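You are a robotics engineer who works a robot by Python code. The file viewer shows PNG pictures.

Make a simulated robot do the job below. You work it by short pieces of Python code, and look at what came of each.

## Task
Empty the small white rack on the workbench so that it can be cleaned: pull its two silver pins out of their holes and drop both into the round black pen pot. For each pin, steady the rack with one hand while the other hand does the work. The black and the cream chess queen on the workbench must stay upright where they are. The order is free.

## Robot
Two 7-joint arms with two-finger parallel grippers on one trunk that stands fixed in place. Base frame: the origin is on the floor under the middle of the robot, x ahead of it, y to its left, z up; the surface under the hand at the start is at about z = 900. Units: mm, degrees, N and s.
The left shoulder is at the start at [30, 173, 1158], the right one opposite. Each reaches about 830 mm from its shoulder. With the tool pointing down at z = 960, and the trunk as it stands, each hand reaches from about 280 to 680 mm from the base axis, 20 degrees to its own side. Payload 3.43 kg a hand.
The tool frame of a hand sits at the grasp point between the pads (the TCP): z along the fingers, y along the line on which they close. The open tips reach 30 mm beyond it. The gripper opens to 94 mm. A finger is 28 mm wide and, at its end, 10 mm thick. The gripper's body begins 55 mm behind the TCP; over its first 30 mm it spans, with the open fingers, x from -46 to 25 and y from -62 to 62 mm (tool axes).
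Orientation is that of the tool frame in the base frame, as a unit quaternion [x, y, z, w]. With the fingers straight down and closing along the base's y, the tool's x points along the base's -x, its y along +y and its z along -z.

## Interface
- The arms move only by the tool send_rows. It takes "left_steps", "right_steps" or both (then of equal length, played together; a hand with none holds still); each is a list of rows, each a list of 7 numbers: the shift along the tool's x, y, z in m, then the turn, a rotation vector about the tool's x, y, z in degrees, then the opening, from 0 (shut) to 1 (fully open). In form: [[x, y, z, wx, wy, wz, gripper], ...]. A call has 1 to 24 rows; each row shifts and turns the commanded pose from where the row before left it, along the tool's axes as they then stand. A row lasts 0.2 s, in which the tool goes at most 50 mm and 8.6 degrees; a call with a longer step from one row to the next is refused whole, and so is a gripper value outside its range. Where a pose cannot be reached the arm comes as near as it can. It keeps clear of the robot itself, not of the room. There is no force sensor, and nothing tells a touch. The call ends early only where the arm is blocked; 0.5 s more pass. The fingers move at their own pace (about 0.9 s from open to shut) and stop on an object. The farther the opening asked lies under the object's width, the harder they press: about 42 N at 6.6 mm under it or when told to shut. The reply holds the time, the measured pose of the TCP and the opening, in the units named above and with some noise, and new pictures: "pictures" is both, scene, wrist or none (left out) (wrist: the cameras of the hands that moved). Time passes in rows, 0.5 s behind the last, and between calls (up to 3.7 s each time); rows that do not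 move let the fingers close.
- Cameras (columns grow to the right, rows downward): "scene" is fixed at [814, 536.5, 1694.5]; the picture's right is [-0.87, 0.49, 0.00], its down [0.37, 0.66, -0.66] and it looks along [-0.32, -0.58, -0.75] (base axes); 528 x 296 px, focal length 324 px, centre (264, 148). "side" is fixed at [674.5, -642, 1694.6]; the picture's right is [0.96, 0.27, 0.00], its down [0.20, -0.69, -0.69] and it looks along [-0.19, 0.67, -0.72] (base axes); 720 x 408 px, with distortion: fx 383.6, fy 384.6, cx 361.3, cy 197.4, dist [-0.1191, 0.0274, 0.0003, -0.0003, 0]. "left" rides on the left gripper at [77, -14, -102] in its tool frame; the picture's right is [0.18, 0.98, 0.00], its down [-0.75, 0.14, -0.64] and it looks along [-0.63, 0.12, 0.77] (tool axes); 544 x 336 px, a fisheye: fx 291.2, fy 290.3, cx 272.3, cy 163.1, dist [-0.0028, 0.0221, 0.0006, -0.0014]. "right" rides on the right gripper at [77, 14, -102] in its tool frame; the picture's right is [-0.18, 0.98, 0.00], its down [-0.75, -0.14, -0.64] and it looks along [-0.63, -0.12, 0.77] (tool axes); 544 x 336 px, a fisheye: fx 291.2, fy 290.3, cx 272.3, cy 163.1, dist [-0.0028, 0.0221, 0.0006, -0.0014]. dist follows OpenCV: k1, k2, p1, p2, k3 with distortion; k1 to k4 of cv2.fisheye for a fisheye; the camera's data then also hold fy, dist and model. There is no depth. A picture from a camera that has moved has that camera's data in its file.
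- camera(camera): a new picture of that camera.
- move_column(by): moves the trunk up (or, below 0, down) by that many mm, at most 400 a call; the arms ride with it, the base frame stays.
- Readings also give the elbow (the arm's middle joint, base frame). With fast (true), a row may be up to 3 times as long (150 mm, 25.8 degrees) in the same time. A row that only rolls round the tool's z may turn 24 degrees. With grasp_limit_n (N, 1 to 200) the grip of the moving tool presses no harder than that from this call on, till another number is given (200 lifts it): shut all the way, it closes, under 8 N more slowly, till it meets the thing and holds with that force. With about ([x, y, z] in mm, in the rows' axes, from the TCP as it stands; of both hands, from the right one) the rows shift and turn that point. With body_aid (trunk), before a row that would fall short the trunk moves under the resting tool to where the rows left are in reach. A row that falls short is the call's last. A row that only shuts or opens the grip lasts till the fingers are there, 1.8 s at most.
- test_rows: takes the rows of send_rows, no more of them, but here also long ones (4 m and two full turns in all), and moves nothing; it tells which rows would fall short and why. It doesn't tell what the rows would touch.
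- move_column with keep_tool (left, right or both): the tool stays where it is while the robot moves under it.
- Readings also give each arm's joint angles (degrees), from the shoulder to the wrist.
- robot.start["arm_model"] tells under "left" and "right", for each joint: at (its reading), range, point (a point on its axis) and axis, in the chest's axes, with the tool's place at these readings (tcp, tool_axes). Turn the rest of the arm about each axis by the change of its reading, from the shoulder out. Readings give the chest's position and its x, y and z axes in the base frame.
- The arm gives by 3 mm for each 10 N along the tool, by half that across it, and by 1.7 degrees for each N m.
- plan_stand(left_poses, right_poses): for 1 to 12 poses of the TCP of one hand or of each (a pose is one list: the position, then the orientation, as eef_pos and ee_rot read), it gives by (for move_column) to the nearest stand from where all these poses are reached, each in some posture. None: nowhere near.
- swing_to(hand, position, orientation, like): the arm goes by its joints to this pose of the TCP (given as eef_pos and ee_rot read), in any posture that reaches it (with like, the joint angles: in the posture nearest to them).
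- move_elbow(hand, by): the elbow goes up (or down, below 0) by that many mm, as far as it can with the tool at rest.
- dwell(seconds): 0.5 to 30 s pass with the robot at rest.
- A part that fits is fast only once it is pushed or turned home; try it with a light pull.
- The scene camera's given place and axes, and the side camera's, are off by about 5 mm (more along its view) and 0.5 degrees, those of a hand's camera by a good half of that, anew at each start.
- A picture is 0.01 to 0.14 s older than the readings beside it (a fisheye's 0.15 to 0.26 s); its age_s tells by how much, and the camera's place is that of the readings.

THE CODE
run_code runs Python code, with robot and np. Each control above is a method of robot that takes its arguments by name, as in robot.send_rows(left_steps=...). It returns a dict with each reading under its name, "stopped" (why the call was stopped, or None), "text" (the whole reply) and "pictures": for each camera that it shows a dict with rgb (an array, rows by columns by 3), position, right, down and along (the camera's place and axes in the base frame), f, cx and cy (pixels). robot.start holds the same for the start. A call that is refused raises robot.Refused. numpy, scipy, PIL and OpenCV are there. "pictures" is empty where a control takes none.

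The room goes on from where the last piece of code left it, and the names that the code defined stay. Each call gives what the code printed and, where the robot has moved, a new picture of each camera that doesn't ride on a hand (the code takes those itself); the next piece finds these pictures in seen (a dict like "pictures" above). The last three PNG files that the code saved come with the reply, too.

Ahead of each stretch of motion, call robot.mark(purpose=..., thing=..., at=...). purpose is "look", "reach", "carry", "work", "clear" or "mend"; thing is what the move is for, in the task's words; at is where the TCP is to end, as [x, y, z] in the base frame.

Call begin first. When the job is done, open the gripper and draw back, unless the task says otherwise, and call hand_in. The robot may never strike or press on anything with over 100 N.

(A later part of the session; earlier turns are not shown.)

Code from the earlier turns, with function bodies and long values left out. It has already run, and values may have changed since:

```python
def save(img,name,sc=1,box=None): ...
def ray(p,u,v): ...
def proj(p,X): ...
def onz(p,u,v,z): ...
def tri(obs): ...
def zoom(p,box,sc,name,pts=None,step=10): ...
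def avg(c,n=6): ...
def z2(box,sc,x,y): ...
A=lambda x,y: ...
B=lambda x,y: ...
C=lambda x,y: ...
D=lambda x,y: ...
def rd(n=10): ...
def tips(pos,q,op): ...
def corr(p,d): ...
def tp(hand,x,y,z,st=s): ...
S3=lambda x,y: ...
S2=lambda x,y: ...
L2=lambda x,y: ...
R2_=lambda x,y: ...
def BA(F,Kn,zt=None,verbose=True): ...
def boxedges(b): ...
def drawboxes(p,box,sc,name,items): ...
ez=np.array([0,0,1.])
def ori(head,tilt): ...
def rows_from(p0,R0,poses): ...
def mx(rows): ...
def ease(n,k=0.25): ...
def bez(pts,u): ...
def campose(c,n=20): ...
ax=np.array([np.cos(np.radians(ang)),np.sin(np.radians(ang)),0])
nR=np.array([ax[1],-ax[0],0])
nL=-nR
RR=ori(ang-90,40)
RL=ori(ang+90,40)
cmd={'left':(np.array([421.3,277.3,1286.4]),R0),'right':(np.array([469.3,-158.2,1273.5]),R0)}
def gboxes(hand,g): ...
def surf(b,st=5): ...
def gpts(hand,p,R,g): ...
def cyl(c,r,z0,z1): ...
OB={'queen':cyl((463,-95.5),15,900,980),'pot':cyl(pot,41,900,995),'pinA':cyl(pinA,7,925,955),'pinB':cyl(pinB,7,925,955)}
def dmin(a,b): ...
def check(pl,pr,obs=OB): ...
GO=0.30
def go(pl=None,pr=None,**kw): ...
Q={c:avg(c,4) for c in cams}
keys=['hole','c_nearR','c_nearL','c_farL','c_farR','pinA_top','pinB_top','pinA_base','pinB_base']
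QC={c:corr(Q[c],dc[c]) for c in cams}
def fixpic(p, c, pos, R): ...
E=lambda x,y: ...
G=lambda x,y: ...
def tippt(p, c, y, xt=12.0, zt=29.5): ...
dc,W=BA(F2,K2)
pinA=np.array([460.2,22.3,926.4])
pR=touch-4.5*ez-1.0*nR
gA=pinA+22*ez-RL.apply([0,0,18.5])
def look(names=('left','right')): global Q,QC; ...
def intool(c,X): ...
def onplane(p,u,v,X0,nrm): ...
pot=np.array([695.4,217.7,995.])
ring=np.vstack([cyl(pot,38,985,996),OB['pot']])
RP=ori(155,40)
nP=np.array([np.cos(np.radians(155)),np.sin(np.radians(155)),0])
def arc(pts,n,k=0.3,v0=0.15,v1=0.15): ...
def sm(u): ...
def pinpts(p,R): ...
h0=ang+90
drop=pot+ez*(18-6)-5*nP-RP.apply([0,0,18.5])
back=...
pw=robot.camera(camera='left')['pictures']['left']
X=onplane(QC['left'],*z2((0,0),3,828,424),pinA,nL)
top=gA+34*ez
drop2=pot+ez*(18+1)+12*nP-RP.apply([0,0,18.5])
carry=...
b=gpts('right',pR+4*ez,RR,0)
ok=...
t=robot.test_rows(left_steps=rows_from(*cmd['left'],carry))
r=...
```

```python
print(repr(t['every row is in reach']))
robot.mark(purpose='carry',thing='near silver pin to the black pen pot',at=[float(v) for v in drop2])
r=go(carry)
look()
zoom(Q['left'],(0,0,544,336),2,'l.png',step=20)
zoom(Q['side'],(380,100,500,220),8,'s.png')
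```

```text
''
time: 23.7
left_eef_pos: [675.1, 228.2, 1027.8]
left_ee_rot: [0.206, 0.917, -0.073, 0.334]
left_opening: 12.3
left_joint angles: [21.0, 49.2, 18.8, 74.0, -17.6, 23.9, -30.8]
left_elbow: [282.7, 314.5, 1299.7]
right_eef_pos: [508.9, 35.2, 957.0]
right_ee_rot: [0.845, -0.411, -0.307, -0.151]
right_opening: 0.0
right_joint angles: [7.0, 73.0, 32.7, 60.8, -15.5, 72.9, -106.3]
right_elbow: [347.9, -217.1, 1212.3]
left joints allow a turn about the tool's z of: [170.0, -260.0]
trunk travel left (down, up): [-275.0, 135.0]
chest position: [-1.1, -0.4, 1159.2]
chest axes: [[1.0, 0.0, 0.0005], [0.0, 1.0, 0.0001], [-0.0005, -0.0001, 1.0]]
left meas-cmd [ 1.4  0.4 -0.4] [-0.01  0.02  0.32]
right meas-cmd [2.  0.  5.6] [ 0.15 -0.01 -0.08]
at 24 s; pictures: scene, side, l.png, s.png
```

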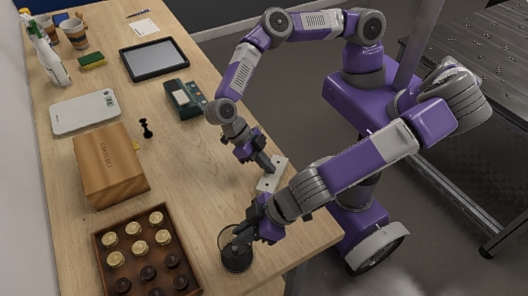

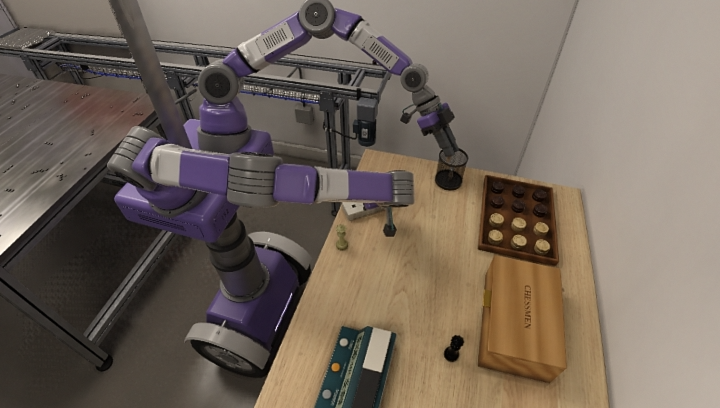

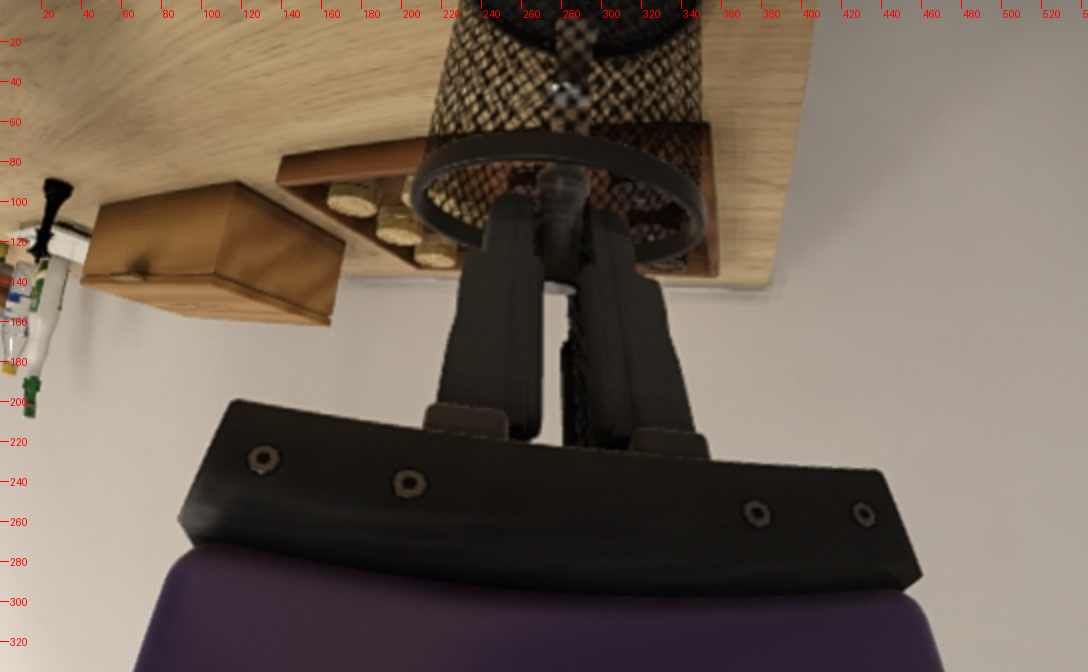

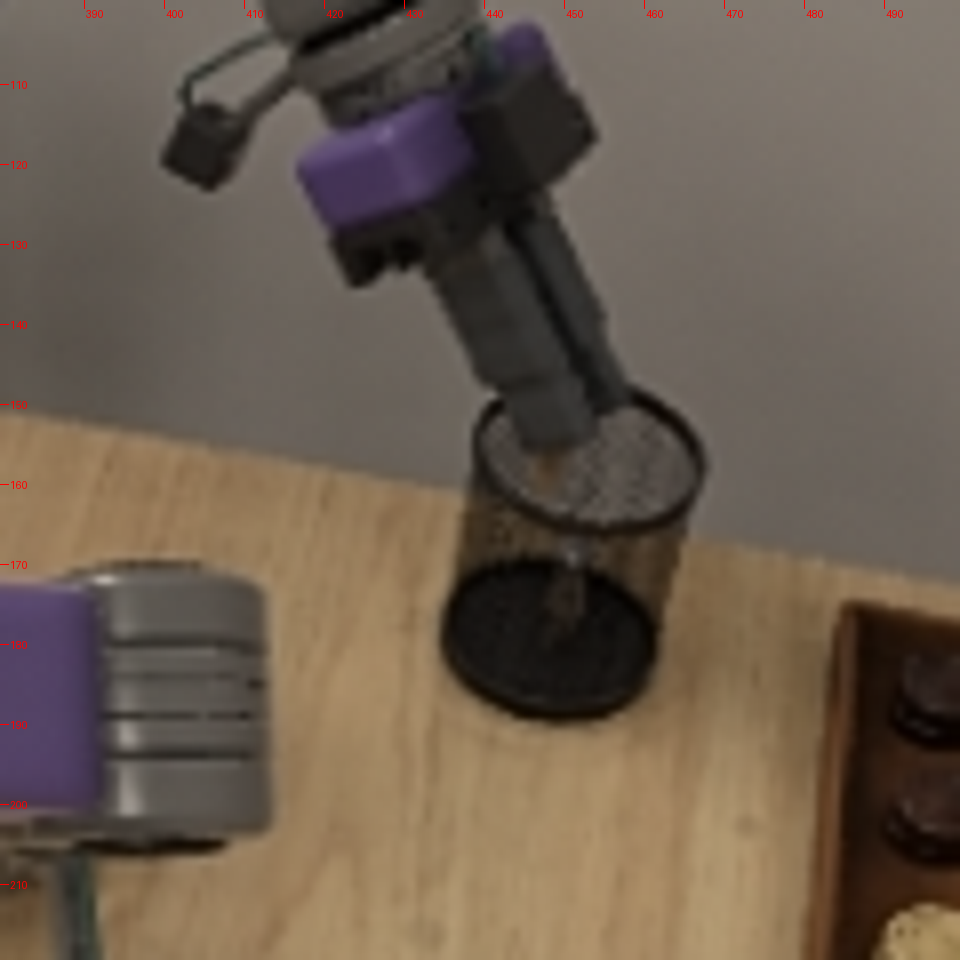

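```python
c0=cmd['right'][0];eR=c0+np.array([-25,-45,165]);eL=drop2+np.array([-105,40,115])
pr=[(p,RR,float(sm((u-.12)/.7))) for p,u in arc([c0,c0+90*ez+8*nR,eR],8,0.4,0.1,0.15)]
pl=[(p,RP,GO+(1-GO)*float(sm((u-.2)/.65))) for p,u in arc([drop2,drop2+60*ez+15*nP,eL],8,0.4,0.1,0.15)]
ck=check(pl,pr,{'queen':OB['queen'],'pot':ring});print(ck)
t=robot.test_rows(left_steps=rows_from(*cmd['left'],pl),right_steps=rows_from(*cmd['right'],pr));print(t['text'])
assert 'every row is in reach' in t['text'] and ck['Lpot'][0]>9 and ck['Rqueen'][0]>30
robot.mark(purpose='clear',thing='near silver pin: drop it into the black pen pot',at=[float(v) for v in drop2])
r=go([(drop2,RP,GO)])
assert r['left_opening']>24
robot.mark(purpose='clear',thing='both hands, from the pen pot and the small white rack',at=[float(v) for v in eL])
r=go(pl,pr)
look()
zoom(Q['scene'],(200,110,320,290),6,'s.png');zoom(Q['left'],(0,0,544,200),3,'l.png',step=20);zoom(Q['side'],(320,130,490,380),4,'r.png',step=20)
```

```text
{'LR': (153.7, 4), 'Lz': (1003.5, 0), 'Rz': (927.4, 0), 'Lqueen': (326.7, 5), 'Rqueen': (55.1, 0), 'Lpot': (11.2, 0), 'Rpot': (177.9, 0)}
every row is in reach
time: 25.1
left_eef_pos: [675.3, 228.3, 1028.1]
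left_ee_rot: [0.202, 0.918, -0.072, 0.334]
left_opening: 28.4
left_joint angles: [20.7, 49.1, 18.2, 74.2, -17.6, 23.5, -30.1]
left_elbow: [283.9, 317.7, 1301.0]
right_eef_pos: [508.8, 35.3, 957.0]
right_ee_rot: [0.845, -0.411, -0.307, -0.151]
right_opening: 0.0
right_joint angles: [7.0, 73.0, 32.7, 60.8, -15.5, 72.9, -106.3]
right_elbow: [347.9, -217.1, 1212.3]
left joints allow a turn about the tool's z of: [170.0, -250.0]
trunk travel left (down, up): [-275.0, 135.0]
chest position: [-1.2, -0.4, 1159.2]
chest axes: [[1.0, 0.0, 0.0006], [0.0, 1.0, 0.0001], [-0.0006, -0.0001, 1.0]]
left meas-cmd [ 1.6  0.5 -0.1] [-0.27  0.05 -0.08]
right meas-cmd [1.9 0.1 5.6] [ 0.15 -0.01 -0.08]
time: 27.2
left_eef_pos: [571.3, 266.6, 1143.0]
left_ee_rot: [0.203, 0.917, -0.075, 0.334]
left_opening: 93.7
left_joint angles: [33.2, 23.2, 27.3, 95.6, -9.1, 28.4, -35.9]
left_elbow: [170.8, 336.3, 1398.6]
right_eef_pos: [481.8, -12.8, 1115.6]
right_ee_rot: [0.846, -0.409, -0.308, -0.149]
right_opening: 93.8
right_joint angles: [10.2, 52.3, 37.9, 70.3, -9.5, 83.6, -101.1]
right_elbow: [301.2, -260.5, 1315.7]
left joints allow a turn about the tool's z of: [170.0, -260.0]
right joints allow a turn about the tool's z of: [310.0, -100.0]
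trunk travel left (down, up): [-275.0, 135.0]
chest position: [0.6, 0.1, 1158.1]
chest axes: [[1.0, 0.0, 0.0], [0.0, 1.0, -0.0001], [0.0, 0.0001, 1.0]]
left meas-cmd [ 2.6 -1.2 -0.2] [ 0.09 -0.05 -0.07]
right meas-cmd [-0.1 -3.  -0.8] [-0.18 -0.01 -0.23]
at 27 s; pictures: scene, side, s.png, l.png, r.png
```

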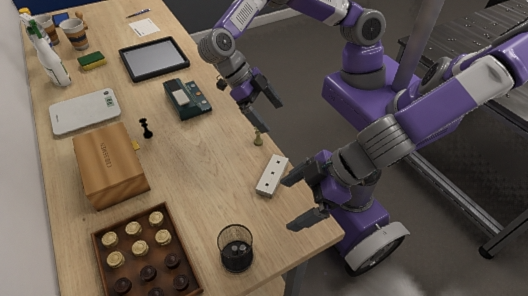

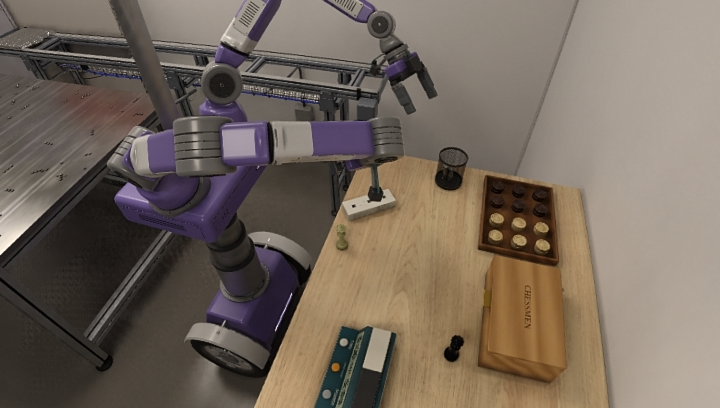

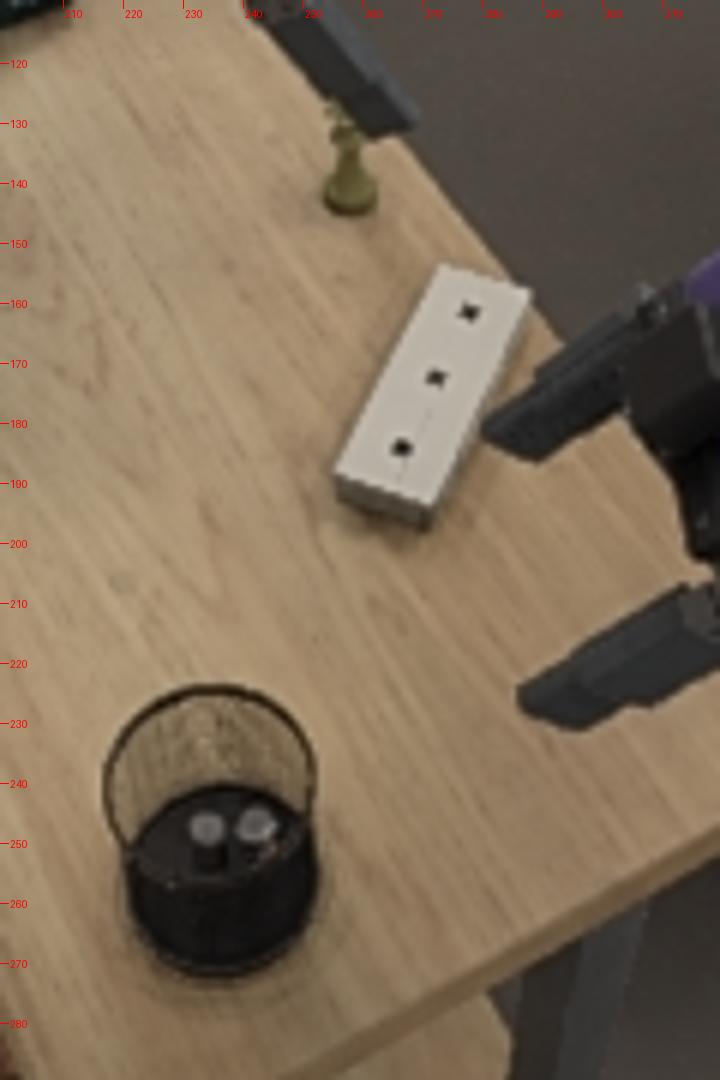

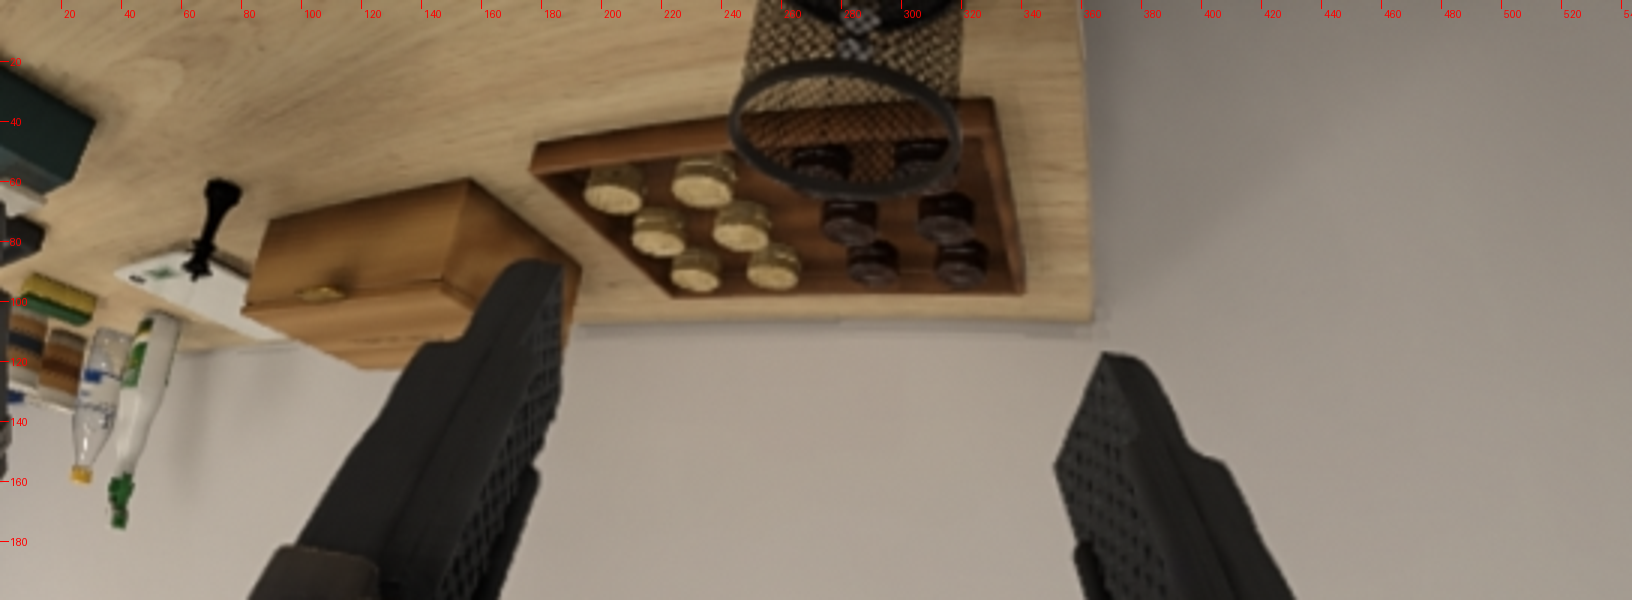

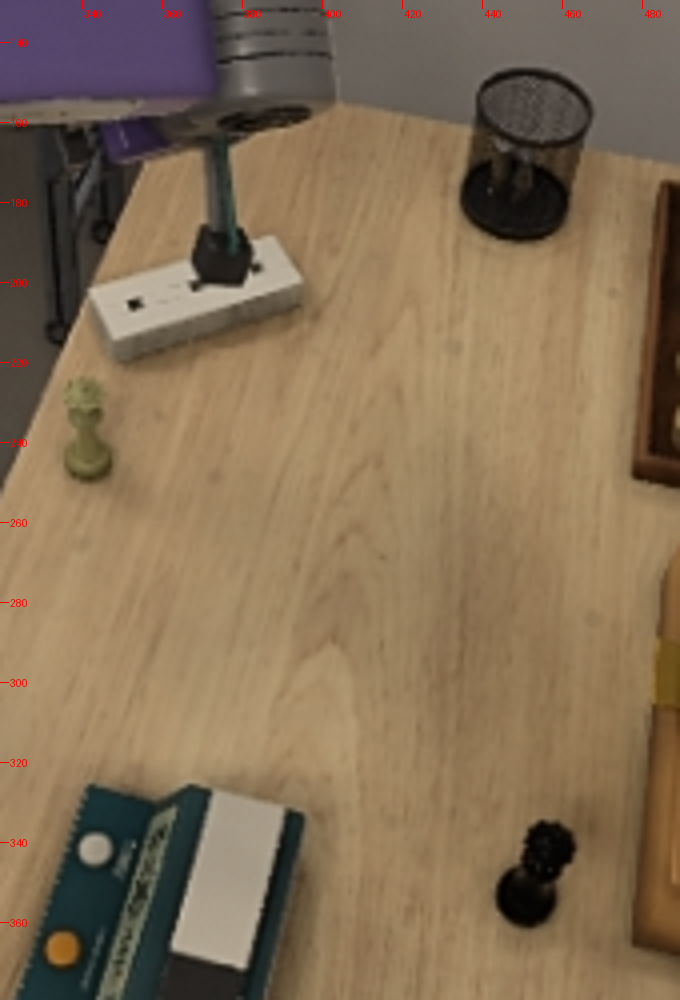

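Request:
hand_in()

```text
Handed in.
```

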